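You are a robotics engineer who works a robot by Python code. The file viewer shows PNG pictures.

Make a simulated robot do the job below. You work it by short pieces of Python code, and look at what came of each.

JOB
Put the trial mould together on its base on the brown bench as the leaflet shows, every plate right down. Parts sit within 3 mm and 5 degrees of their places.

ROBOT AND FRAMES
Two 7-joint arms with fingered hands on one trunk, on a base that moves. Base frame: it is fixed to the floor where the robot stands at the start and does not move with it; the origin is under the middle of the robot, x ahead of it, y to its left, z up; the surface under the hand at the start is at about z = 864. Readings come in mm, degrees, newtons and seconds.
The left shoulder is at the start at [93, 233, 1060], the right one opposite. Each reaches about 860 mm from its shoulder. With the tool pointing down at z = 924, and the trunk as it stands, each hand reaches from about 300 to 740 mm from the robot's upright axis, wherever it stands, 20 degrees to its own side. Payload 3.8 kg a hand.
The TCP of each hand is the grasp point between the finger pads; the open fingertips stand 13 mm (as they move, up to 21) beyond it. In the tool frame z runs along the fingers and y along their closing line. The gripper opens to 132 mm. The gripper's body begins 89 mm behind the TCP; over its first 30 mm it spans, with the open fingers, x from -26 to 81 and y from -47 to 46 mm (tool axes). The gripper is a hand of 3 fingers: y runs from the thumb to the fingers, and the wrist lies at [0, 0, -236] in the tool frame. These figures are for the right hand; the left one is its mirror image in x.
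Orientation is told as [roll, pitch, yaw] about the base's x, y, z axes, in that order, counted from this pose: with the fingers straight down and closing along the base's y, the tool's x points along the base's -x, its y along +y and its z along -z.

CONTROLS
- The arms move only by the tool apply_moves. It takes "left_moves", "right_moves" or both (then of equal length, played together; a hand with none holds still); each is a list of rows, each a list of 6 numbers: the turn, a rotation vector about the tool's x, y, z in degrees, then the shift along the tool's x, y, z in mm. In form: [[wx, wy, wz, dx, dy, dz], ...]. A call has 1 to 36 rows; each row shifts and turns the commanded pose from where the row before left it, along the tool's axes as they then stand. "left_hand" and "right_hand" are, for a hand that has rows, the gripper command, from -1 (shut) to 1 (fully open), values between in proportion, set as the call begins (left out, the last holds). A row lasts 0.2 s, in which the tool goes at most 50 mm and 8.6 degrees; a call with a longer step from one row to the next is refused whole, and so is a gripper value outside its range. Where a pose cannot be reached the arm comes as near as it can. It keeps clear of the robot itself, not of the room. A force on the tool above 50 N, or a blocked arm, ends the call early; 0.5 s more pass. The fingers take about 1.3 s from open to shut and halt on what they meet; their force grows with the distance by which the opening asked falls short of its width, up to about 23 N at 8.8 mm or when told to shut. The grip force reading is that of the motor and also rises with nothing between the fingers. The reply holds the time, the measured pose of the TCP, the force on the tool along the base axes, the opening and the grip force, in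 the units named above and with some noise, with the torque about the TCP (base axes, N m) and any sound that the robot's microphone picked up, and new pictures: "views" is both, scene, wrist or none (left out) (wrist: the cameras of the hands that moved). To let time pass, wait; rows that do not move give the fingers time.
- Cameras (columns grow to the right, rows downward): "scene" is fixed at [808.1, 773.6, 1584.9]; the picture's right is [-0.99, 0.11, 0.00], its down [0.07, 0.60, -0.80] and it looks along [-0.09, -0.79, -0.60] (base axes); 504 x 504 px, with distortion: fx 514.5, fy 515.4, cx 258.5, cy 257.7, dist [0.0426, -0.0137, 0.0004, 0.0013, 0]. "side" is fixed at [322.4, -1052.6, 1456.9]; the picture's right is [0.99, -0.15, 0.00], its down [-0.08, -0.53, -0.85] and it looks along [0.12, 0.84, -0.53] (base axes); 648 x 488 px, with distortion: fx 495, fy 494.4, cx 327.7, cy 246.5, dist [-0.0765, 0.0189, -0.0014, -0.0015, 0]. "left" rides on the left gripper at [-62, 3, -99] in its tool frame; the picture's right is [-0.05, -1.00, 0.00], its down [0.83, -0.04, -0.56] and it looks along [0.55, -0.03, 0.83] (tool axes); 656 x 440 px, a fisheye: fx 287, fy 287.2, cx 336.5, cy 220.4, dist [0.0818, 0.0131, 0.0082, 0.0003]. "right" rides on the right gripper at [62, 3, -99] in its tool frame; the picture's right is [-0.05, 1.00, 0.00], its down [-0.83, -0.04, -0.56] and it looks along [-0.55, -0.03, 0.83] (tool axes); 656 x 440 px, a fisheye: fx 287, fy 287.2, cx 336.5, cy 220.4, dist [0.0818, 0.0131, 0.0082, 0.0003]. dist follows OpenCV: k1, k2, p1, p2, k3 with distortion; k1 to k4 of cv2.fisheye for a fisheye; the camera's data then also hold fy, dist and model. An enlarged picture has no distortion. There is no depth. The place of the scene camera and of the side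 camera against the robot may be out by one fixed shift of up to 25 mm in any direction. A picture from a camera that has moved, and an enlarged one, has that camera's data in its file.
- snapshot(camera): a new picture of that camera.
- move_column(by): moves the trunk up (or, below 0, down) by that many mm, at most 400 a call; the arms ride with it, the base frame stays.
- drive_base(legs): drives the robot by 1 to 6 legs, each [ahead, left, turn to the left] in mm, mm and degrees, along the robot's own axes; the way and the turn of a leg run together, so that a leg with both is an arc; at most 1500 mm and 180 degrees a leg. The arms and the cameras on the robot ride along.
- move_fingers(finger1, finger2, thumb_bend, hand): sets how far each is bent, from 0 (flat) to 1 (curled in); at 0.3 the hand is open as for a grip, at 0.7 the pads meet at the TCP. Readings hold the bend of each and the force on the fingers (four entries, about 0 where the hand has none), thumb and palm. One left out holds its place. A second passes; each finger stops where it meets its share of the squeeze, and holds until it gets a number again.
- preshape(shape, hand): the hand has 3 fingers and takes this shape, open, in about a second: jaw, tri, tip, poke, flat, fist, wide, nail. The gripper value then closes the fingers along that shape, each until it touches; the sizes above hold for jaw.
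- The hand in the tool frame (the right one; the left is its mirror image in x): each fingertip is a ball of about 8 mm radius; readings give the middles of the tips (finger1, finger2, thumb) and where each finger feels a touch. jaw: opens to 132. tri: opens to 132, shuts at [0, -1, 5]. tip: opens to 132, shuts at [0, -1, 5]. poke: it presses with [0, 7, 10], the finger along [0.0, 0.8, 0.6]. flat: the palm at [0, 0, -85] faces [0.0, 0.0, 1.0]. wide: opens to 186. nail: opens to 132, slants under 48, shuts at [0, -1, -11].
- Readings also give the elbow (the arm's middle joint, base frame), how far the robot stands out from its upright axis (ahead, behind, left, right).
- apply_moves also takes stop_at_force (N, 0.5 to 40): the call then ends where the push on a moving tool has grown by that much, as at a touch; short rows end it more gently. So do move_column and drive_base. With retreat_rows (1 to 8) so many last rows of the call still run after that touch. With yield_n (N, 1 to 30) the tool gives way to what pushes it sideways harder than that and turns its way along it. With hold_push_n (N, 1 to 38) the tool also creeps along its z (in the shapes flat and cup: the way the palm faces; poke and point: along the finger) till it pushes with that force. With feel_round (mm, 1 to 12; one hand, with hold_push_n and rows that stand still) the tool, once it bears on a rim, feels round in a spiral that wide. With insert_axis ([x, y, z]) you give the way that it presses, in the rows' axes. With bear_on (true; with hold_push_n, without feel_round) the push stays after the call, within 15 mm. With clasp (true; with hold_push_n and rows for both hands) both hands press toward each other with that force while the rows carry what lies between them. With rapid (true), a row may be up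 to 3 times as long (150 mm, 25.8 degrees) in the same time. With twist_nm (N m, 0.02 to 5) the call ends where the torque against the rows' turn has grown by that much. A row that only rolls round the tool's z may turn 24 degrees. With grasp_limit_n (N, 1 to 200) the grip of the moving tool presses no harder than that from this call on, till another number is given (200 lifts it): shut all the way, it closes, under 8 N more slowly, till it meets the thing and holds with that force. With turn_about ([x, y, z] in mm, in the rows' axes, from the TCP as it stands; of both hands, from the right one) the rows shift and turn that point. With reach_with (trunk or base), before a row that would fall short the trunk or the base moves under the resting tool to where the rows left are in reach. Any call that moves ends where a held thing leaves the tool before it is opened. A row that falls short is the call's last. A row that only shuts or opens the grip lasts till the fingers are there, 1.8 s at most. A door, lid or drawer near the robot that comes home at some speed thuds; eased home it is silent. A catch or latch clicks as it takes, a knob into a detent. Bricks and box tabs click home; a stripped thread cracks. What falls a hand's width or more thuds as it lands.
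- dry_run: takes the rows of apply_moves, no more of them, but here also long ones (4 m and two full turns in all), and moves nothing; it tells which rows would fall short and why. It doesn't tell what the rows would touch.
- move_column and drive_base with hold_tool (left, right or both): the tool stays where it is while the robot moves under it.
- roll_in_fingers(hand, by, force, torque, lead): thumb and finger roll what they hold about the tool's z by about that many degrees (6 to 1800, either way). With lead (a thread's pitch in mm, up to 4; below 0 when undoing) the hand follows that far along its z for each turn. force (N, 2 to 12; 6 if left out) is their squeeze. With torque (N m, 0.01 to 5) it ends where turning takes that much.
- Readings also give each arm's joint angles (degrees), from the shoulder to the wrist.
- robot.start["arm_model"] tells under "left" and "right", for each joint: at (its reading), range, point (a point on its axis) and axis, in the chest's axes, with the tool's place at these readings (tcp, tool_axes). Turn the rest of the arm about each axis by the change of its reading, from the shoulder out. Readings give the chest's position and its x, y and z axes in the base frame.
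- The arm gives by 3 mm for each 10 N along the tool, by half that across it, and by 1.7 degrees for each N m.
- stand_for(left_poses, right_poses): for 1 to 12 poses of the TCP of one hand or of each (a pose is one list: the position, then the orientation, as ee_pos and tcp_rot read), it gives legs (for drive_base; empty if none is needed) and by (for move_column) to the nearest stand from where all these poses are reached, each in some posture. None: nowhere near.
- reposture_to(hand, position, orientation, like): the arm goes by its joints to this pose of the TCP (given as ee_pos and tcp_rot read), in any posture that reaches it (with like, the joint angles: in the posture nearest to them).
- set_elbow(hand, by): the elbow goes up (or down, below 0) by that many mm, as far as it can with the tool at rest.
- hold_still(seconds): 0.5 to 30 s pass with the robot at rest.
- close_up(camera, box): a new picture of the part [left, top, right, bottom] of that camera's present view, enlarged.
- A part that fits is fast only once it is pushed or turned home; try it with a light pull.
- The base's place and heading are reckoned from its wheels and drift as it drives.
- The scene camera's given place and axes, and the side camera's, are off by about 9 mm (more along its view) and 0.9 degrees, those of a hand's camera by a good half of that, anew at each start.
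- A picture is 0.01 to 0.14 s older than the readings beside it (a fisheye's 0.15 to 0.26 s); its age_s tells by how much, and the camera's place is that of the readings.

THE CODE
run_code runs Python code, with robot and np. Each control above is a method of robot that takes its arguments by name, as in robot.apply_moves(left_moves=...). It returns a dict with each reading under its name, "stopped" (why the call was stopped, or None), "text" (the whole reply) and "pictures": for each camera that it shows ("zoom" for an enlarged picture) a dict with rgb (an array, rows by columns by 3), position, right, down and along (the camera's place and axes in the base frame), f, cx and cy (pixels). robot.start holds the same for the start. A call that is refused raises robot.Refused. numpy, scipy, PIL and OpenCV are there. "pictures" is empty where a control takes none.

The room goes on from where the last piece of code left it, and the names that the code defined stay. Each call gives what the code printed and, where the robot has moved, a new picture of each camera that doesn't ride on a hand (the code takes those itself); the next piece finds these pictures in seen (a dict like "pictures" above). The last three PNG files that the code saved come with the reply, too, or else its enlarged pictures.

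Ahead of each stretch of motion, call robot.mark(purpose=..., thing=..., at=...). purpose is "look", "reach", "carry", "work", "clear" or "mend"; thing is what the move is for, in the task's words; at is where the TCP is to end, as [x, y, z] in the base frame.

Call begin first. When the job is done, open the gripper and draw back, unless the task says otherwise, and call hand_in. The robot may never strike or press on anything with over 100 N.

Request:
begin()

```text
The code runs in /workdir/runs/start0.
time: 0.0
left_ee_pos: [507.4, -14.2, 987.1]
left_tcp_rot: [0.0, 0.0, 0.0]
left_contact_force: [-0.2, 0.3, 0.0]
left_wrist_torque: [0.01, 0.02, 0.0]
left_gripper_width: 132.0
left_grip_force: 0.0
left_shape: jaw
left_bend: [0.3, 0.3, 0.3]
left_finger forces: [0.0, 0.0, 0.0, 0.1, 0.0, 0.0]
left_fingertips: [[-12.1, 73.6, 4.6], [11.9, 73.9, 4.6], [0.5, -74.9, 4.3]]
left_joint angles: [130.3, 38.0, -67.2, 81.4, -77.0, 103.7, -15.0]
left_elbow: [403.8, 257.1, 1148.1]
right_ee_pos: [345.2, -500.1, 1171.9]
right_tcp_rot: [0.1, 0.0, 0.0]
right_contact_force: [0.1, -0.3, 0.2]
right_wrist_torque: [-0.02, -0.02, 0.02]
right_gripper_width: 131.9
right_grip_force: 0.1
right_shape: jaw
right_bend: [0.3, 0.3, 0.3]
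right_finger forces: [0.0, 0.0, 0.1, 0.0, 0.1, 0.0]
right_fingertips: [[12.0, 74.3, 4.8], [-12.0, 74.4, 6.0], [0.0, -75.1, 4.2]]
right_joint angles: [49.3, 144.0, -13.8, 76.3, -42.6, 110.1, 83.2]
right_elbow: [75.6, -448.1, 1285.6]
trunk travel left (down, up): [-350.0, 132.0]
robot x, y, heading: [-2.8, 1.2, 0.1]
stands out: [594.0, 280.0, 322.0, 587.0]
chest position: [46.9, -0.5, 1049.4]
chest axes: [[0.874, 0.0, -0.4859], [0.0, 1.0, 0.0], [0.4859, 0.0, 0.874]]
at 0 s; pictures: scene, side
```

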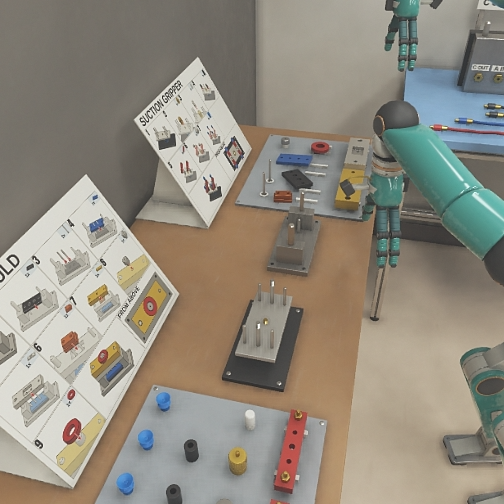

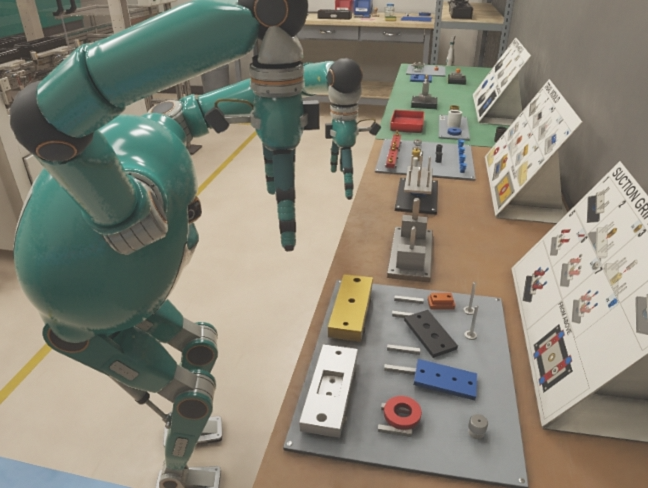

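```python
import numpy as np, cv2, json
from PIL import Image
print(robot.start.keys())
print(robot.start["arm_model"])
def save(p,name):
    Image.fromarray(p['rgb']).save(name)
r=robot.close_up(camera="scene",box=[0,170,190,360]); print(r['text']); save(r['pictures']['zoom'],'a.png'); print(r['pictures']['zoom']['rgb'].shape)
r=robot.close_up(camera="scene",box=[0,310,190,500]); save(r['pictures']['zoom'],'b.png')
r=robot.close_up(camera="side",box=[270,260,540,488]); save(r['pictures']['zoom'],'c.png')
```

```text
dict_keys(['stopped', 'text', 'time', 'left_ee_pos', 'left_tcp_rot', 'left_contact_force', 'left_wrist_torque', 'left_gripper_width', 'left_grip_force', 'left_shape', 'left_bend', 'left_finger forces', 'left_fingertips', 'left_joint angles', 'left_elbow', 'right_ee_pos', 'right_tcp_rot', 'right_contact_force', 'right_wrist_torque', 'right_gripper_width', 'right_grip_force', 'right_shape', 'right_bend', 'right_finger forces', 'right_fingertips', 'right_joint angles', 'right_elbow', 'trunk travel left (down, up)', 'robot x, y, heading', 'stands out', 'chest position', 'chest axes', 'pictures', 'arm_model'])
{'left': {'at': [130.32, 38.01, -67.19, 81.43, -77.04, 103.7, -15.02], 'range': [[-66.0, 170.0], [-23.0, 147.0], [-147.0, 147.0], [2.0, 144.0], [-164.0, 164.0], [-115.0, 115.0], [-172.0, 172.0]], 'point': [[20.0, 173.9, 0.0], [35.6, 233.0, 32.1], [104.5, 248.5, 98.1], [265.3, 256.1, 259.1], [296.1, 175.7, 309.4], [317.4, -14.2, 376.1], [344.2, -14.2, 328.0]], 'axis': [[0.0, -0.9553, -0.2955], [-0.647, -0.2253, 0.7284], [-0.7126, -0.1609, -0.6828], [0.7015, -0.1649, -0.6933], [-0.1052, 0.9383, -0.3296], [0.8442, 0.2594, 0.4691], [-0.4857, 0.0001, 0.8741]], 'slides': [False, False, False, False, False, False, False], 'tcp': [432.2, -14.2, 169.5], 'tool_axes':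 [[-0.8741, -0.0003, -0.4857], [-0.0002, 1.0, -0.0002], [0.4857, -0.0001, -0.8741]]}, 'right': {'at': [49.35, 143.98, -13.79, 76.26, -42.58, 110.15, 83.21], 'range': [[-66.0, 170.0], [-23.0, 147.0], [-147.0, 147.0], [2.0, 144.0], [-164.0, 164.0], [-115.0, 115.0], [-172.0, 172.0]], 'point': [[20.0, -173.9, 0.0], [35.5, -240.8, 6.8], [-8.5, -303.7, 65.7], [-88.0, -449.0, 221.8], [-44.9, -478.6, 306.7], [86.2, -501.0, 459.3], [112.9, -501.0, 411.2]], 'axis': [[0.0, -0.9553, 0.2955], [-0.6515, -0.2242, -0.7248], [-0.4543, -0.6498, 0.6094], [-0.4347, 0.7588, 0.485], [0.6474, -0.1111, 0.754], [0.1034, 0.993, 0.0575], [0.4859, 0.0, -0.874]], 'slides': [False, False, False, False, False, False, False], 'tcp': [201.0, -501.0, 252.7], 'tool_axes': [[-0.874, 0.0002, -0.4859], [0.0002, 1.0, 0.0001], [0.4859, 0.0, -0.874]]}}
2.66 times; it has an f, cx and cy of its own
(504, 504, 3)
at 0 s; pictures: a.png, b.png, c.png
```

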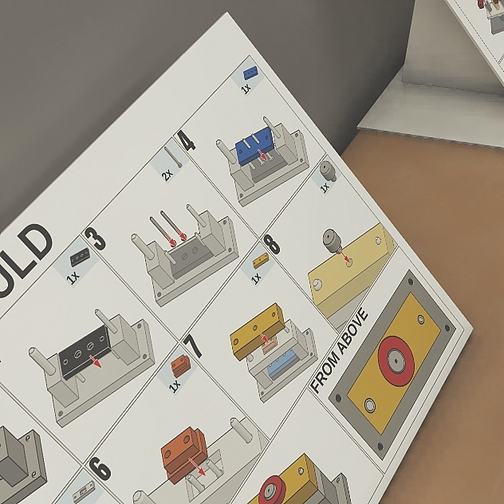

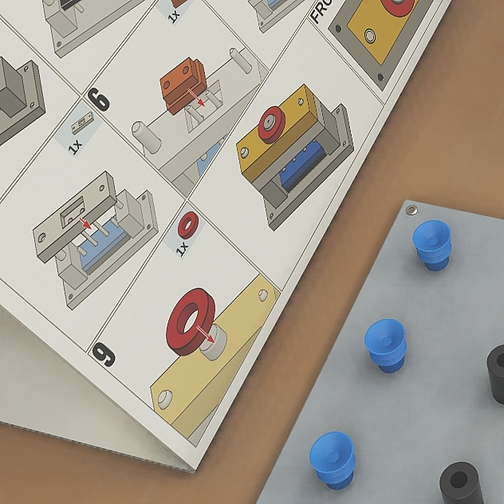

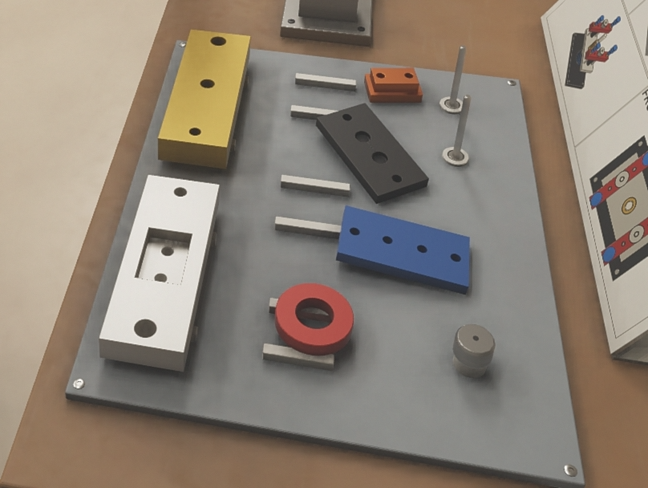

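```python
def zoom(cam,box,name=None):
    r=robot.close_up(camera=cam,box=box); p=r['pictures']['zoom']
    if name: save(p,name)
    return p
p=zoom("scene",[0,170,190,360])
print({k:v for k,v in p.items() if k!='rgb'})
p1=zoom("side",[480,70,590,230],'a.png')
for h in ['left','right']:
    r=robot.snapshot(camera=h); print(r['text']); pp=r['pictures'][h]; save(pp,h+'.png'); print({k:v for k,v in pp.items() if k!='rgb'})
```

```text
{'position': array([ 808.1,  773.6, 1584.9]), 'right': array([-0.9941,  0.1086,  0.    ]), 'down': array([ 0.0657,  0.6013, -0.7964]), 'along': array([-0.0865, -0.7916, -0.6048]), 'f': 1369.4, 'cx': 684.2, 'cy': 232.6, 'age_s': 0.08}
taken
{'position': array([ 568.6,  -11.8, 1085.2]), 'right': array([ 5.330e-02, -9.985e-01,  5.000e-04]), 'down': array([-0.8311, -0.0441,  0.5544]), 'along': array([-0.5536, -0.03  , -0.8322]), 'f': 287.0, 'cx': 336.5, 'cy': 220.4, 'fy': 287.2, 'dist': array([0.0818, 0.0131, 0.0082, 0.0003]), 'model': 'fisheye', 'age_s': 0.199}
taken
{'position': array([ 281.7, -498. , 1271.2]), 'right': array([5.120e-02, 9.986e-01, 3.000e-04]), 'down': array([ 0.8303, -0.0428,  0.5558]), 'along': array([ 0.5551, -0.0282, -0.8313]), 'f': 287.0, 'cx': 336.5, 'cy': 220.4, 'fy': 287.2, 'dist': array([0.0818, 0.0131, 0.0082, 0.0003]), 'model': 'fisheye', 'age_s': 0.198}
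at 0 s; pictures: a.png, left.png, right.png
```

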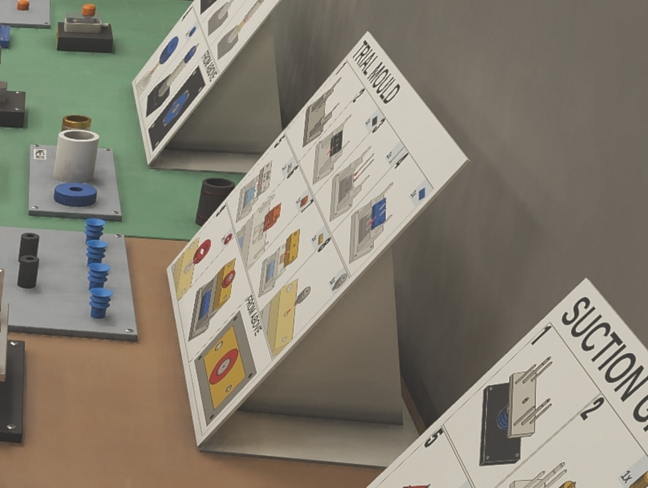

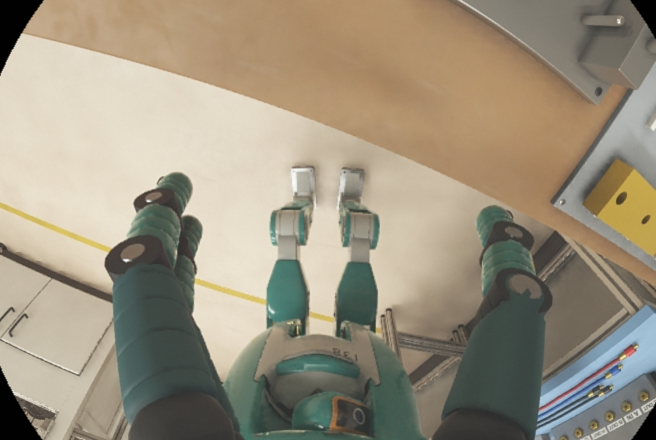

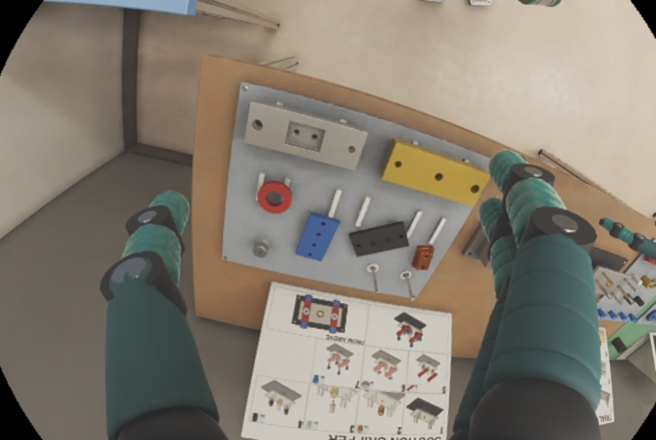

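```python
def ray(p,uv):
    uv=np.asarray(uv,float).reshape(-1,2)
    fx=p['f']; fy=p.get('fy',fx)
    K=np.array([[fx,0,p['cx']],[0,fy,p['cy']],[0,0,1.]])
    if 'dist' in p:
        if p.get('model')=='fisheye':
            n=cv2.fisheye.undistortPoints(uv.reshape(-1,1,2),K,np.asarray(p['dist'],float)).reshape(-1,2)
        else:
            n=cv2.undistortPoints(uv.reshape(-1,1,2),K,np.asarray(p['dist'],float)).reshape(-1,2)
    else:
        n=np.c_[(uv[:,0]-p['cx'])/fx,(uv[:,1]-p['cy'])/fy]
    d=n[:,:1]*p['right']+n[:,1:]*p['down']+p['along']
    return d/np.linalg.norm(d,axis=1,keepdims=True)
def proj(p,X):
    X=np.asarray(X,float).reshape(-1,3)-p['position']
    R=np.array([p['right'],p['down'],p['along']])
    c=X@R.T
    fx=p['f']; fy=p.get('fy',fx)
    K=np.array([[fx,0,p['cx']],[0,fy,p['cy']],[0,0,1.]])
    if 'dist' in p:
        if p.get('model')=='fisheye':
            r=np.hypot(c[:,0],c[:,1])+1e-12; th=np.arctan2(r,c[:,2]); k=p['dist']
            td=th*(1+k[0]*th**2+k[1]*th**4+k[2]*th**6+k[3]*th**8)
            return np.c_[fx*td*c[:,0]/r+p['cx'],fy*td*c[:,1]/r+p['cy']]
        return cv2.projectPoints(c.reshape(-1,1,3),np.zeros(3),np.zeros(3),K,np.asarray(p['dist'],float))[0].reshape(-1,2)
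    return np.c_[fx*c[:,0]/c[:,2]+p['cx'],fy*c[:,1]/c[:,2]+p['cy']]
def onz(p,uv,z):
    d=ray(p,uv); t=(z-p['position'][2])/d[:,2]
    return p['position']+d*t[:,None]
def tri(obs):
    A=np.zeros((3,3));b=np.zeros(3);L=[]
    for p,uv in obs:
        d=ray(p,uv)[0]; M=np.eye(3)-np.outer(d,d); A+=M; b+=M@p['position']; L.append((M,p['position']))
    X=np.linalg.solve(A,b)
    return X,[round(float(np.linalg.norm(M@(X-o))),1) for M,o in L]
np.set_printoptions(precision=1,suppress=True,linewidth=150)
S0=robot.start['pictures']; print(S0.keys())
# mosaic of 6x tiles on leaflet
tiles=[]
for y0 in range(170,500,80):
    for x0 in range(0,190,80):
        tiles.append(zoom("scene",[x0,min(y0,420),x0+84,min(y0,420)+84]))
tiles2=[zoom("side",[480,75+i*50,588,156+i*50]) for i in range(3)]
sc=S0['scene']; sd=S0['side']
# leaflet corners
zs=zoom("side",[480,70,590,230])
za=zoom("scene",[0,170,190,360]); zb=zoom("scene",[0,310,190,500])
TR=tri([(za,[224,12]),(zs,[468,160])]); BR=tri([(za,[474,330]),(zs,[198,450])]); BL=tri([(zb,[196,471]),(zs,[166,268])])
print(TR,BR,BL)
```

```text
dict_keys(['scene', 'right', 'left', 'side'])
(array([1030.8, -108. , 1126.1]), [5.5, 5.5]) (array([888. , -59.7, 867. ]), [3.4, 3.4]) (array([1037.2,  343.1,  858.2]), [4.0, 4.0])
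at 0 s; pictures: 027_zoom.png, 028_zoom.png, 029_zoom.png
```

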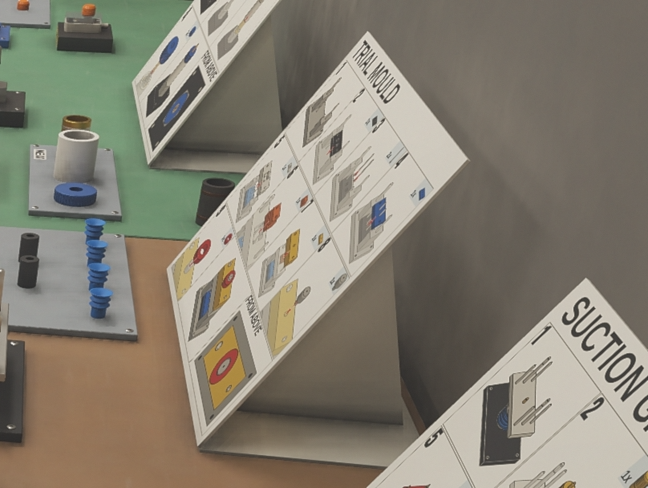

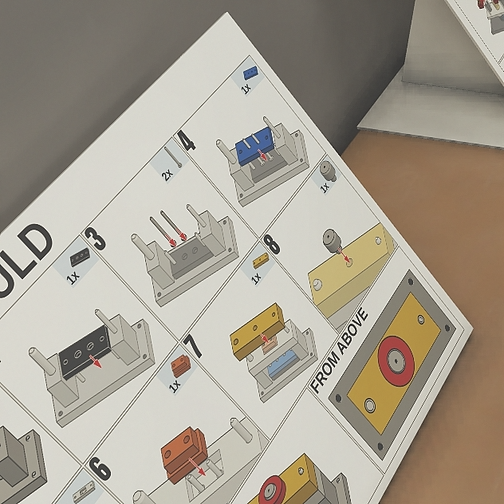

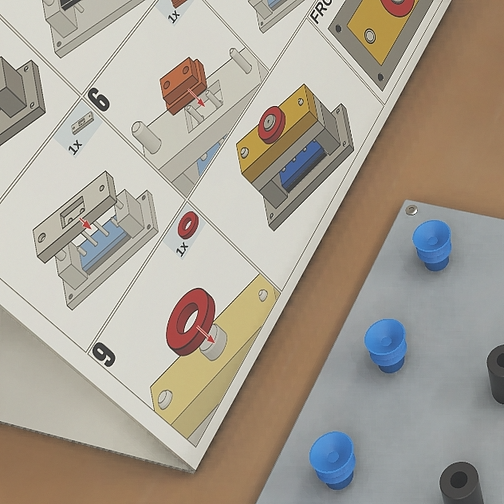

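```python
def warp(tiles,O,U,V,W,H):
    u,v=np.meshgrid(np.linspace(0,1,W),np.linspace(0,1,H))
    X=O+u[...,None]*U+v[...,None]*V
    out=np.zeros((H,W,3),np.uint8)
    for t in tiles:
        uv=proj(t,X.reshape(-1,3)).reshape(H,W,2).astype(np.float32)
        h,w=t['rgb'].shape[:2]
        m=(uv[...,0]>1)&(uv[...,0]<w-2)&(uv[...,1]>1)&(uv[...,1]<h-2)
        im=cv2.remap(t['rgb'],uv[...,0],uv[...,1],cv2.INTER_CUBIC)
        out[m]=im[m]
    return out
tr,br,bl=TR[0],BR[0],BL[0]
tl=bl+tr-br
im=warp(tiles,tl,tr-tl,bl-tl,1900,1340)
Image.fromarray(im[:700]).save('a.png'); Image.fromarray(im[560:]).save('b.png')
im2=warp(tiles2,tl,tr-tl,bl-tl,1200,850); Image.fromarray(im2).save('c.png')
```

```text
at 0 s; pictures: a.png, b.png, c.png
```

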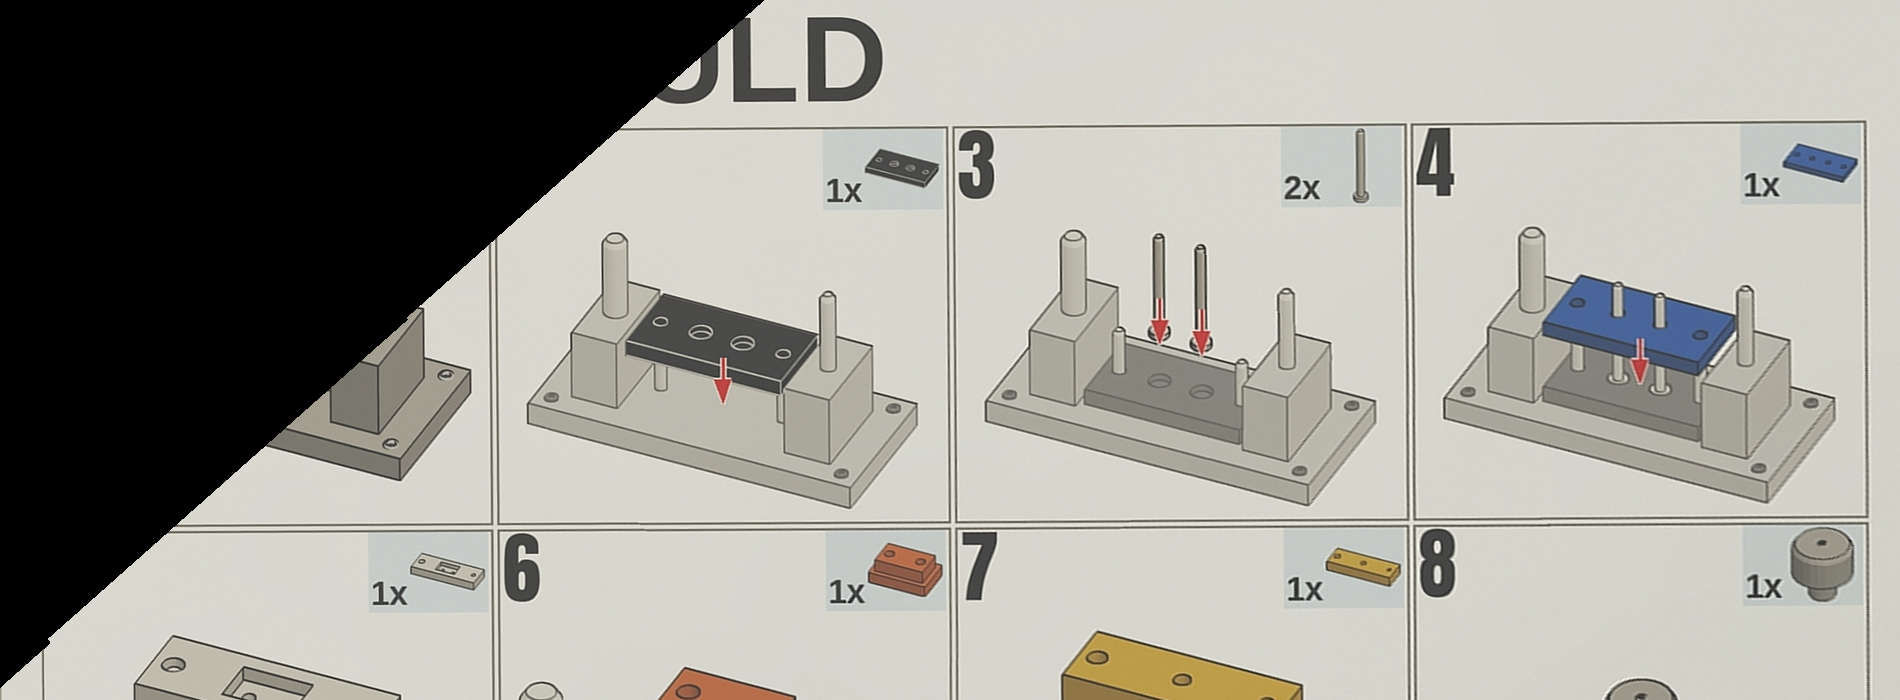

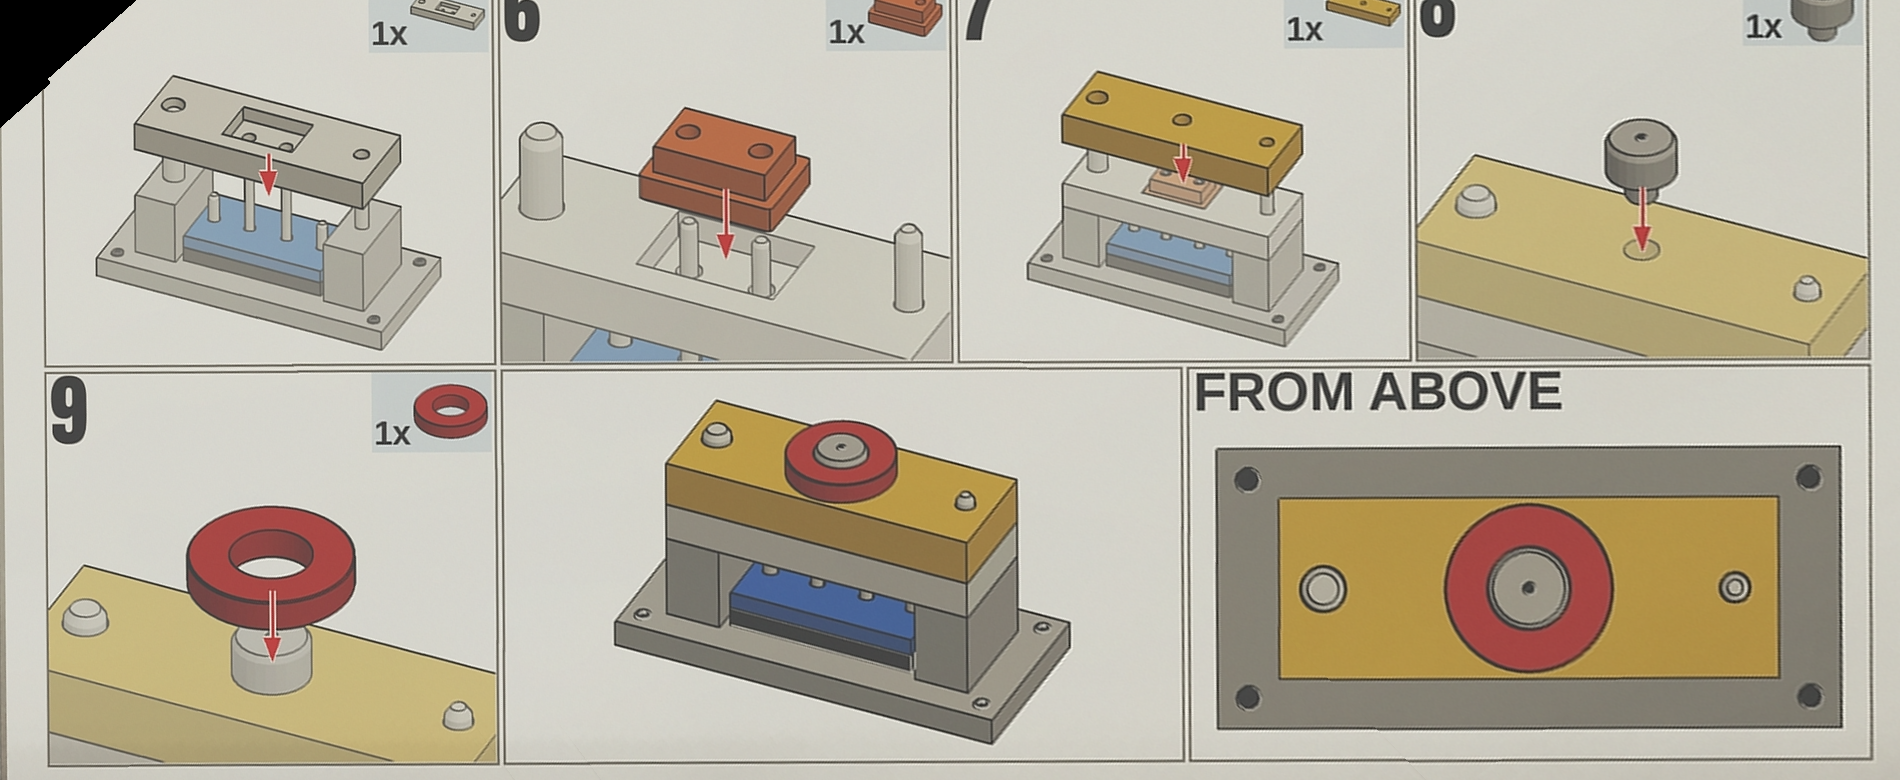

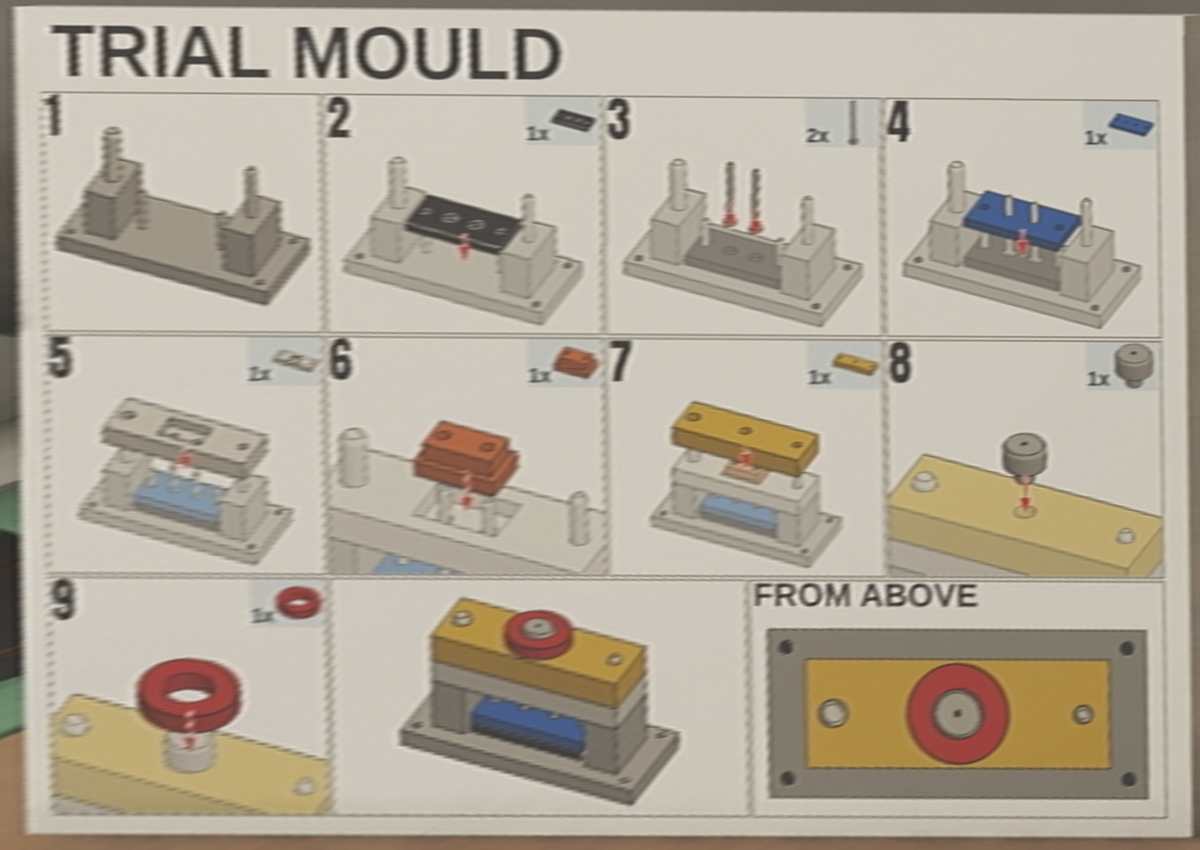

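```python
b_sc=zoom("scene",[250,185,344,279],'a.png')
b_sd=zoom("side",[352,195,470,285],'b.png')
b_l=zoom("left",[480,0,656,118],'c.png')
print({k:v for k,v in b_l.items() if k!='rgb'})
```

```text
{'position': array([ 568.6,  -11.8, 1085.2]), 'right': array([ 0.1, -1. ,  0. ]), 'down': array([-0.8, -0. ,  0.6]), 'along': array([-0.6, -0. , -0.8]), 'f': 374.7, 'cx': -147.6, 'cy': 803.3, 'age_s': 0.199}
at 0 s; pictures: a.png, b.png, c.png
```

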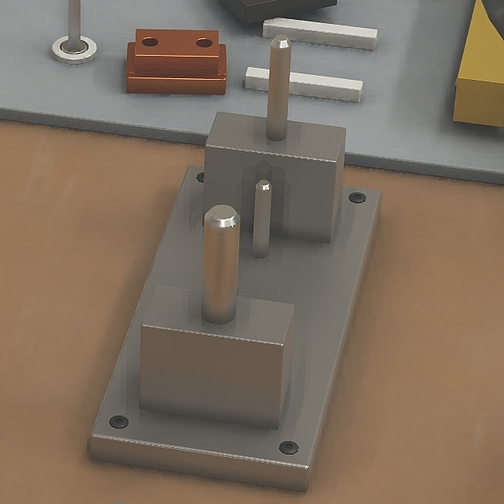

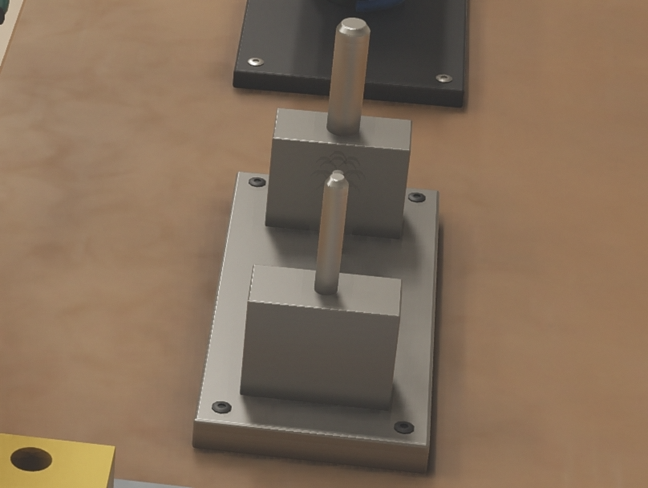

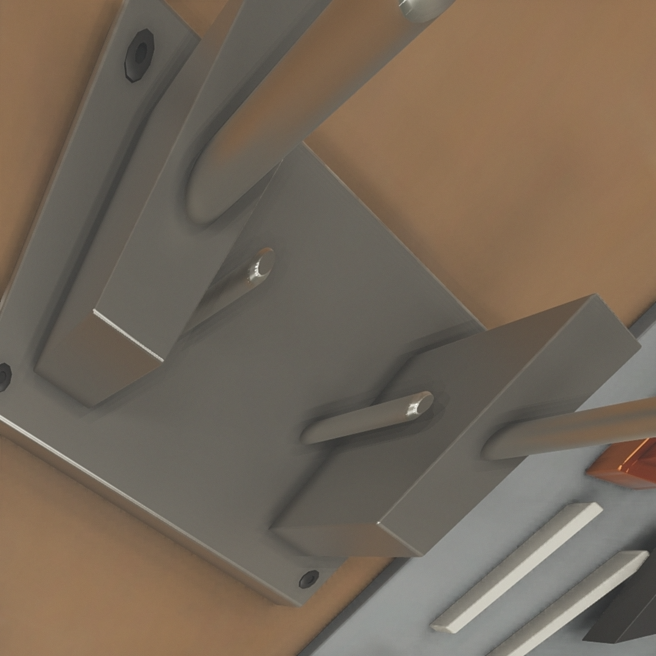

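```python
t_sc=zoom("scene",[235,105,375,245],'a.png')
t_r=zoom("right",[205,75,525,305],'b.png')
t_sd=zoom("side",[270,260,540,488],'c.png')
print({k:v for k,v in t_r.items() if k!='rgb'},t_r['rgb'].shape)
```

```text
{'position': array([ 281.7, -498. , 1271.2]), 'right': array([0.1, 1. , 0. ]), 'down': array([ 0.8, -0. ,  0.6]), 'along': array([ 0.6, -0. , -0.8]), 'f': 501.3, 'cx': 259.6, 'cy': 395.8, 'age_s': 0.198} (656, 656, 3)
at 0 s; pictures: a.png, b.png, c.png
```

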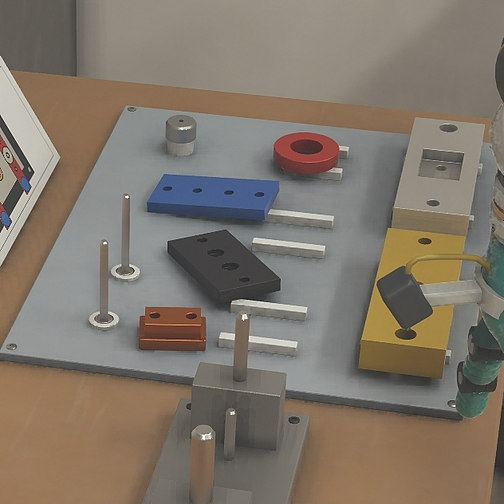

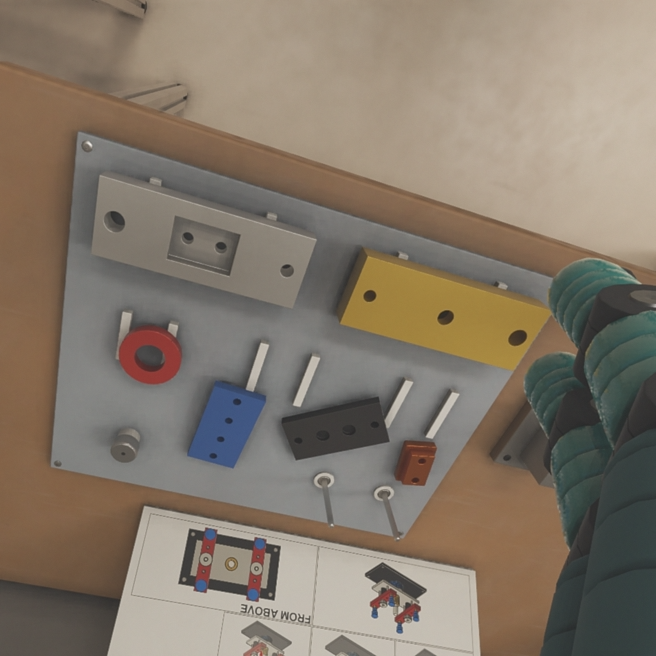

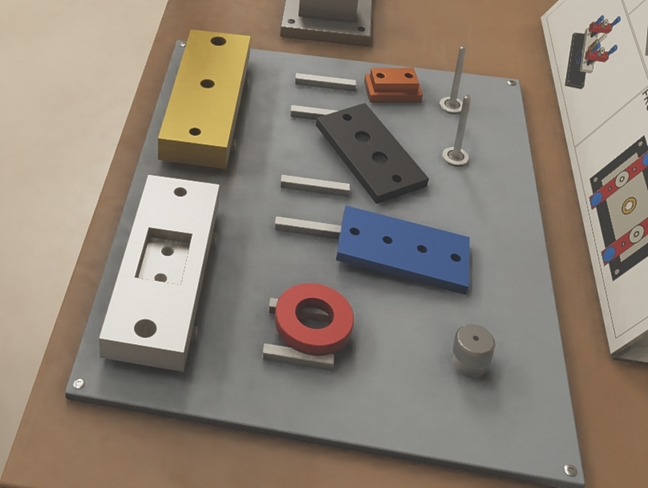

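```python
np.set_printoptions(precision=2,suppress=True,linewidth=150)
s1=zoom("side",[385,275,493,356],'a.png')
s2=zoom("side",[375,350,499,443],'b.png')
s3=zoom("side",[280,270,400,445],'c.png')
```

```text
at 0 s; pictures: a.png, b.png, c.png
```

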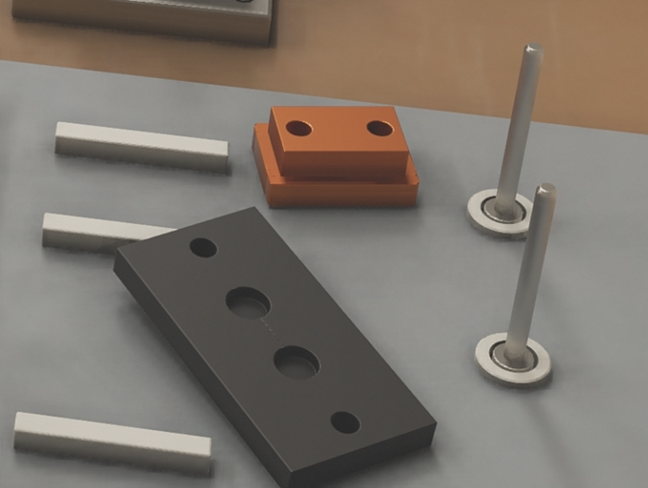

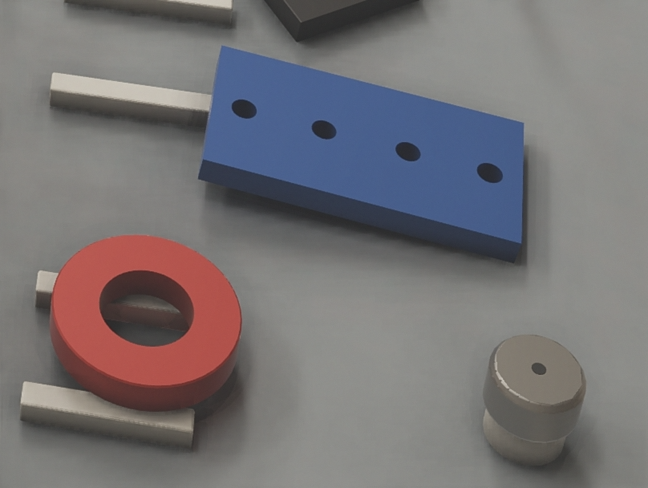

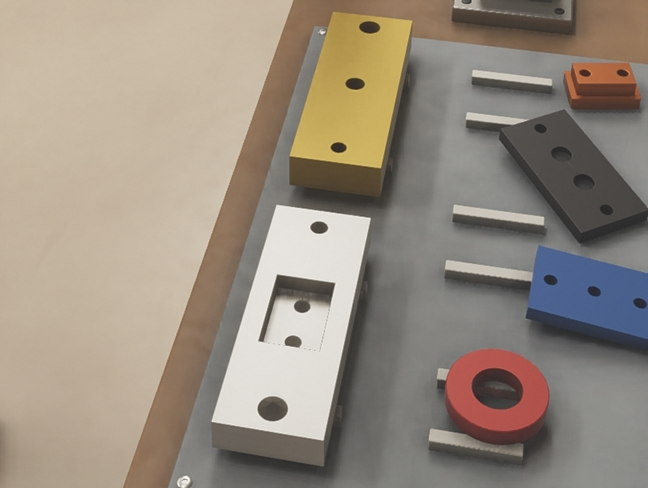

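```python
c1=zoom("scene",[232,132,316,216],'a.png')
c2=zoom("scene",[295,132,379,216],'b.png')
r1=zoom("right",[285,175,455,305],'c.png')
```

```text
at 0 s; pictures: a.png, b.png, c.png
```

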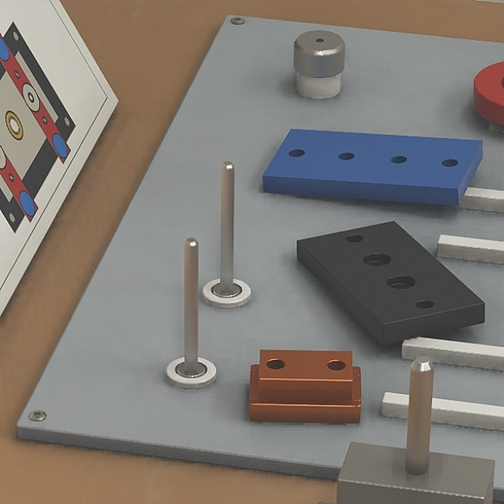

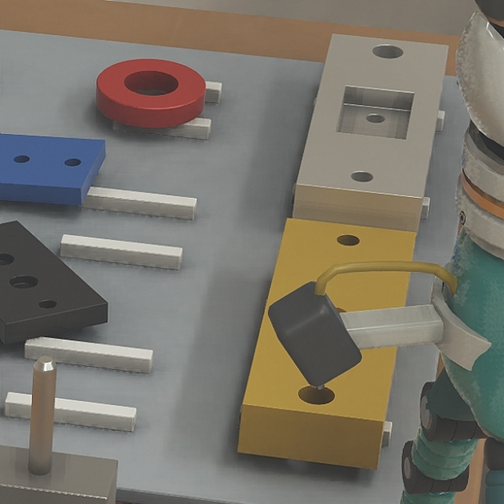

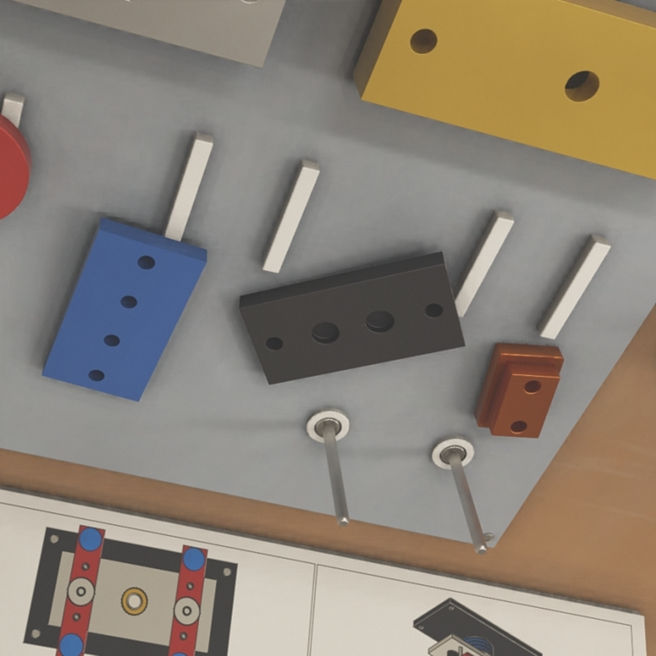

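```python
from scipy.spatial.transform import Rotation as Rot
from scipy.optimize import least_squares
R0=np.diag([-1.,1,-1])
def rpy2R(rpy): return Rot.from_euler('xyz',rpy,degrees=True).as_matrix()@R0
def R2rpy(R): return Rot.from_matrix(R@R0.T).as_euler('xyz',degrees=True)
st=robot.start
def tag(p,cam,rd=None):
    p['cam']=cam
    if cam in('left','right'):
        p['Rt']=rpy2R(rd[cam+'_tcp_rot']); p['tcp']=np.array(rd[cam+'_ee_pos'])
    return p
for p in (s1,s2,s3,t_sd,b_sd): tag(p,'side')
for p in (c1,c2,t_sc,b_sc): tag(p,'scene')
for p in (r1,t_r): tag(p,'right',st)
tag(b_l,'left',st)
OBS=[]
def add(p,d):
    for k,uv in d.items(): OBS.append((p,k,np.array(uv,float)))
add(s1,dict(or0=(299,129),or1=(380,129),pinA=(534,48),pinB=(546,188),bk0=(203,247),bk1=(248,302),bk2=(296,362),bk3=(345,422),bkc0=(117,249),bkc1=(254,207),bkc2=(437,423),bkc3=(290,473)))
add(s2,dict(bl0=(244,109),bl1=(324,130),bl2=(408,151),bl3=(490,173),blc0=(222,46),blc1=(524,123),blc2=(521,243),blc3=(204,160),bush=(539,368),ring=(146,308)))
add(s3,dict(yB=(370,27),yM=(355,84),yS=(339,148),yc0=(332,12),yc1=(412,20),yc2=(381,168),yc3=(290,157),sS=(319,228),sB=(273,409),sc0=(276,205),sc1=(370,217),sc2=(324,442),sc3=(212,423)))
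add(c1,dict(bush=(319,40),bl3=(296,153),bl2=(347,156),bl1=(400,159),bl0=(450,163),blc2=(290,129),blc3=(483,140),blc0=(459,189),blc1=(263,176),bk3=(354,239),bk2=(376,260),bk1=(401,282),bk0=(425,304),bkc2=(297,241),bkc3=(395,221),bkc0=(485,304),bkc1=(385,326),pinB=(229,164),pinA=(192,241),or1=(275,364),or0=(336,365),t1=(237,20),t2=(37,415),PS=(421,360)))
add(c2,dict(ring=(148,83),sB=(388,51),sS=(362,177),sc2=(332,34),sc3=(448,45),sc0=(421,197),sc1=(297,185),yS=(348,240),yB=(316,395),yc2=(287,218),yc3=(415,232),yc0=(382,419),yc1=(241,404)))
add(r1,dict(yS=(424,41),yM=(582,86),bl0=(146,262),bl1=(129,302),bl2=(112,340),bl3=(96,375),bk3=(274,343),bk2=(326,332),bk1=(380,321),bk0=(434,310),or0=(533,386),or1=(519,426),pinB=(344,521),pinA=(482,549),blc1=(138,401),blc2=(43,375),bkc1=(465,346),bkc2=(269,384)))
add(t_r,dict(sB=(115,221),sS=(287,270),yB=(518,338),ring=(149,358),bush=(123,453),t0=(87,146),t1=(57,464)))
add(t_sd,dict(t0=(79,383),t1=(570,470),t2=(511,82)))
add(b_sc,dict(scHP=(119,422),scLP=(288,447),scLM=(357,198),PB=(221,211),PS=(281,39),gM=(264,184),rP_HP=(141,324),rP_LP=(284,336),rP_LM=(295,304),rM_HP=(205,146),rM_LP=(337,160),rM_LM=(346,127),rM_HM=(217,112)))
add(b_sd,dict(scLM=(222,407),scLP=(257,182),scHP=(417,197),PB=(352,23),PS=(337,176),rM_LM=(248,301),rM_HM=(399,316),rM_HP=(401,280),rM_LP=(254,265),rP_LM=(272,138),rP_HP=(411,120),rP_LP=(277,109)))
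add(b_l,dict(scHP=(140,56),scLM=(309,579),gM=(423,404),rP_LP=(95,311),rP_LM=(163,360),rM_LP=(380,523),rM_LM=(422,556),rM_HP=(594,294),rM_HM=(640,345)))
CAMS=['side','scene','right','left']
CAL={c:np.zeros(6) for c in CAMS}
def corr(p,cal=None):
    cal=CAL if cal is None else cal
    c=cal[p['cam']]; q=dict(p)
    dR=Rot.from_rotvec(np.radians(c[:3])).as_matrix(); dt=c[3:]
    if 'Rt' in p:
        dR=p['Rt']@dR@p['Rt'].T; dt=p['Rt']@dt
    q['position']=p['position']+dt
    for k in('right','down','along'): q[k]=dR@p[k]
    return q
def BA(verbose=True):
    names=sorted({k for _,k,_ in OBS if sum(1 for o in OBS if o[1]==k)>1})
    X0=np.array([tri([(corr(p),uv) for p,k,uv in OBS if k==n])[0] for n in names])
    idx={n:i for i,n in enumerate(names)}
    groups={}
    for p,k,uv in OBS:
        if k in idx: groups.setdefault(id(p),[p,[],[]]); groups[id(p)][1].append(idx[k]); groups[id(p)][2].append(uv)
    def f(x):
        cal={c:x[6*i:6*i+6] for i,c in enumerate(CAMS)}; sh=x[24:27]; X=x[27:].reshape(-1,3); r=[]
        for p,ii,uv in groups.values():
            r.append(((proj(corr(p,cal),X[ii])-np.array(uv))/1.2).ravel())
        for c in CAMS:
            if c in('side','scene'): r+= [cal[c][:3]/0.6,(cal[c][3:]-sh)/7]
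            else: r+=[cal[c][:3]/0.35,cal[c][3:]/3.5]
        r.append(sh/12)
        return np.concatenate(r)
    x0=np.r_[np.concatenate([CAL[c] for c in CAMS]),np.zeros(3),X0.ravel()]
    s=least_squares(f,x0,loss='soft_l1')
    for i,c in enumerate(CAMS): CAL[c]=s.x[6*i:6*i+6]
    P={n:s.x[27+3*i:30+3*i] for n,i in idx.items()}
    if verbose:
        print(CAL,s.x[24:27],'rms',np.sqrt(np.mean(s.fun**2)))
        for n in names: print(n,P[n],[round(float(np.linalg.norm(proj(corr(p),P[n])-uv)),1) for p,k,uv in OBS if k==n])
    return P
P=BA()
```

```text
{'side': array([ 0.14, -0.03,  0.39, -5.74, -3.5 ,  7.62]), 'scene': array([ 1.13, -0.59,  0.57, -3.  , -0.2 , -5.77]), 'right': array([-0.02,  0.18,  0.17, -0.67,  0.72,  1.6 ]), 'left': array([-0.03, -0.05,  0.04,  0.36, -0.58, -1.53])} [-3.73 -1.56  0.64] rms 0.4545689727602971
PB [ 654.36 -100.97  965.45] [1.2, 1.4]
PS [ 610.83 -224.46  966.  ] [0.8, 0.6, 0.3]
bk0 [ 576.01 -402.71  885.43] [0.1, 0.2, 0.1]
bk1 [ 582.76 -426.67  883.35] [0.2, 0.2, 0.3]
bk2 [ 589.76 -451.38  881.  ] [0.3, 0.8, 0.3]
bk3 [ 596.4  -475.54  879.1 ] [0.4, 0.4, 0.5]
bkc0 [ 549.78 -399.81  885.36] [0.2, 0.3]
bkc1 [ 597.25 -386.57  885.47] [0.2, 2.2, 1.3]
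bkc2 [ 622.77 -478.48  878.03] [0.2, 0.3, 0.1]
bkc3 [ 574.73 -491.82  878.09] [0.1, 0.2]
bl0 [ 542.3  -532.16  885.35] [0.2, 0.4, 0.4]
bl1 [ 564.98 -542.16  883.45] [0.4, 0.9, 0.7]
bl2 [ 588.71 -552.27  881.25] [0.2, 0.3, 0.0]
bl3 [ 611.64 -562.37  878.97] [0.3, 0.4, 0.2]
blc0 [ 543.15 -505.28  885.76] [0.6, 1.0]
blc1 [ 630.48 -543.46  877.86] [0.4, 0.6, 0.3]
blc2 [ 610.91 -588.64  878.05] [0.6, 0.9, 0.5]
blc3 [ 523.39 -551.39  886.37] [0.5, 1.0]
bush [ 589.04 -645.73  897.08] [0.2, 0.7, 0.6]
gM [ 619.76 -199.63  909.39] [0.7, 0.3]
or0 [ 622.93 -352.77  887.28] [0.4, 0.3, 0.6]
or1 [ 648.69 -356.45  887.29] [0.4, 0.3, 0.6]
pinA [ 681.84 -382.12  934.7 ] [0.6, 0.5, 0.5]
pinB [ 658.35 -447.85  935.39] [0.5, 0.5, 0.5]
rM_HM [ 633.17 -247.11  915.98] [0.7, 0.3, 0.4]
rM_HP [ 641.84 -222.23  915.65] [0.9, 0.3, 0.5]
rM_LM [ 578.99 -228.9   916.  ] [0.6, 0.3, 0.4]
rM_LP [ 587.82 -204.15  916.19] [1.0, 0.6, 0.1]
rP_HP [685.8  -97.94 915.4 ] [0.1, 0.1]
rP_LM [ 622.81 -104.96  915.4 ] [0.9, 0.6, 0.6]
rP_LP [631.15 -80.45 915.7 ] [4.9, 0.8, 1.1]
ring [ 490.78 -604.15  888.2 ] [0.7, 3.1, 0.7]
sB [ 372.04 -607.24  897.02] [0.5, 0.4, 0.6]
sS [ 415.84 -483.1   895.71] [0.2, 0.1, 0.3]
sc0 [ 393.77 -460.69  895.95] [0.7, 0.5]
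sc1 [ 447.45 -478.47  895.92] [0.4, 0.3]
sc2 [ 394.58 -630.22  896.68] [0.1, 0.1]
sc3 [ 340.67 -611.26  896.75] [0.4, 0.4]
scHP [695.28 -90.81 871.99] [0.5, 0.9, 0.3]
scLM [ 569.92 -236.56  872.78] [0.2, 0.3, 0.1]
scLP [629.66 -67.54 871.82] [0.3, 0.3]
t0 [ 325.21 -623.55  870.3 ] [0.1, 0.1]
t1 [ 620.3  -727.97  871.31] [0.8, 0.1, 1.1]
t2 [ 751.29 -356.73  868.79] [0.3, 0.7]
yB [ 482.75 -294.34  898.72] [0.2, 0.1, 0.1]
yM [ 460.49 -357.14  899.28] [0.0, 0.0]
yS [ 438.68 -419.11  899.45] [0.3, 0.1, 0.1]
yc0 [ 460.15 -272.96  898.87] [1.3, 0.6]
yc1 [ 514.83 -290.61  898.89] [1.0, 0.5]
yc2 [ 461.17 -441.42  899.77] [0.0, 0.0]
yc3 [ 407.15 -423.06  899.35] [0.1, 0.1]
at 0 s; pictures: none, as the robot has not moved
```

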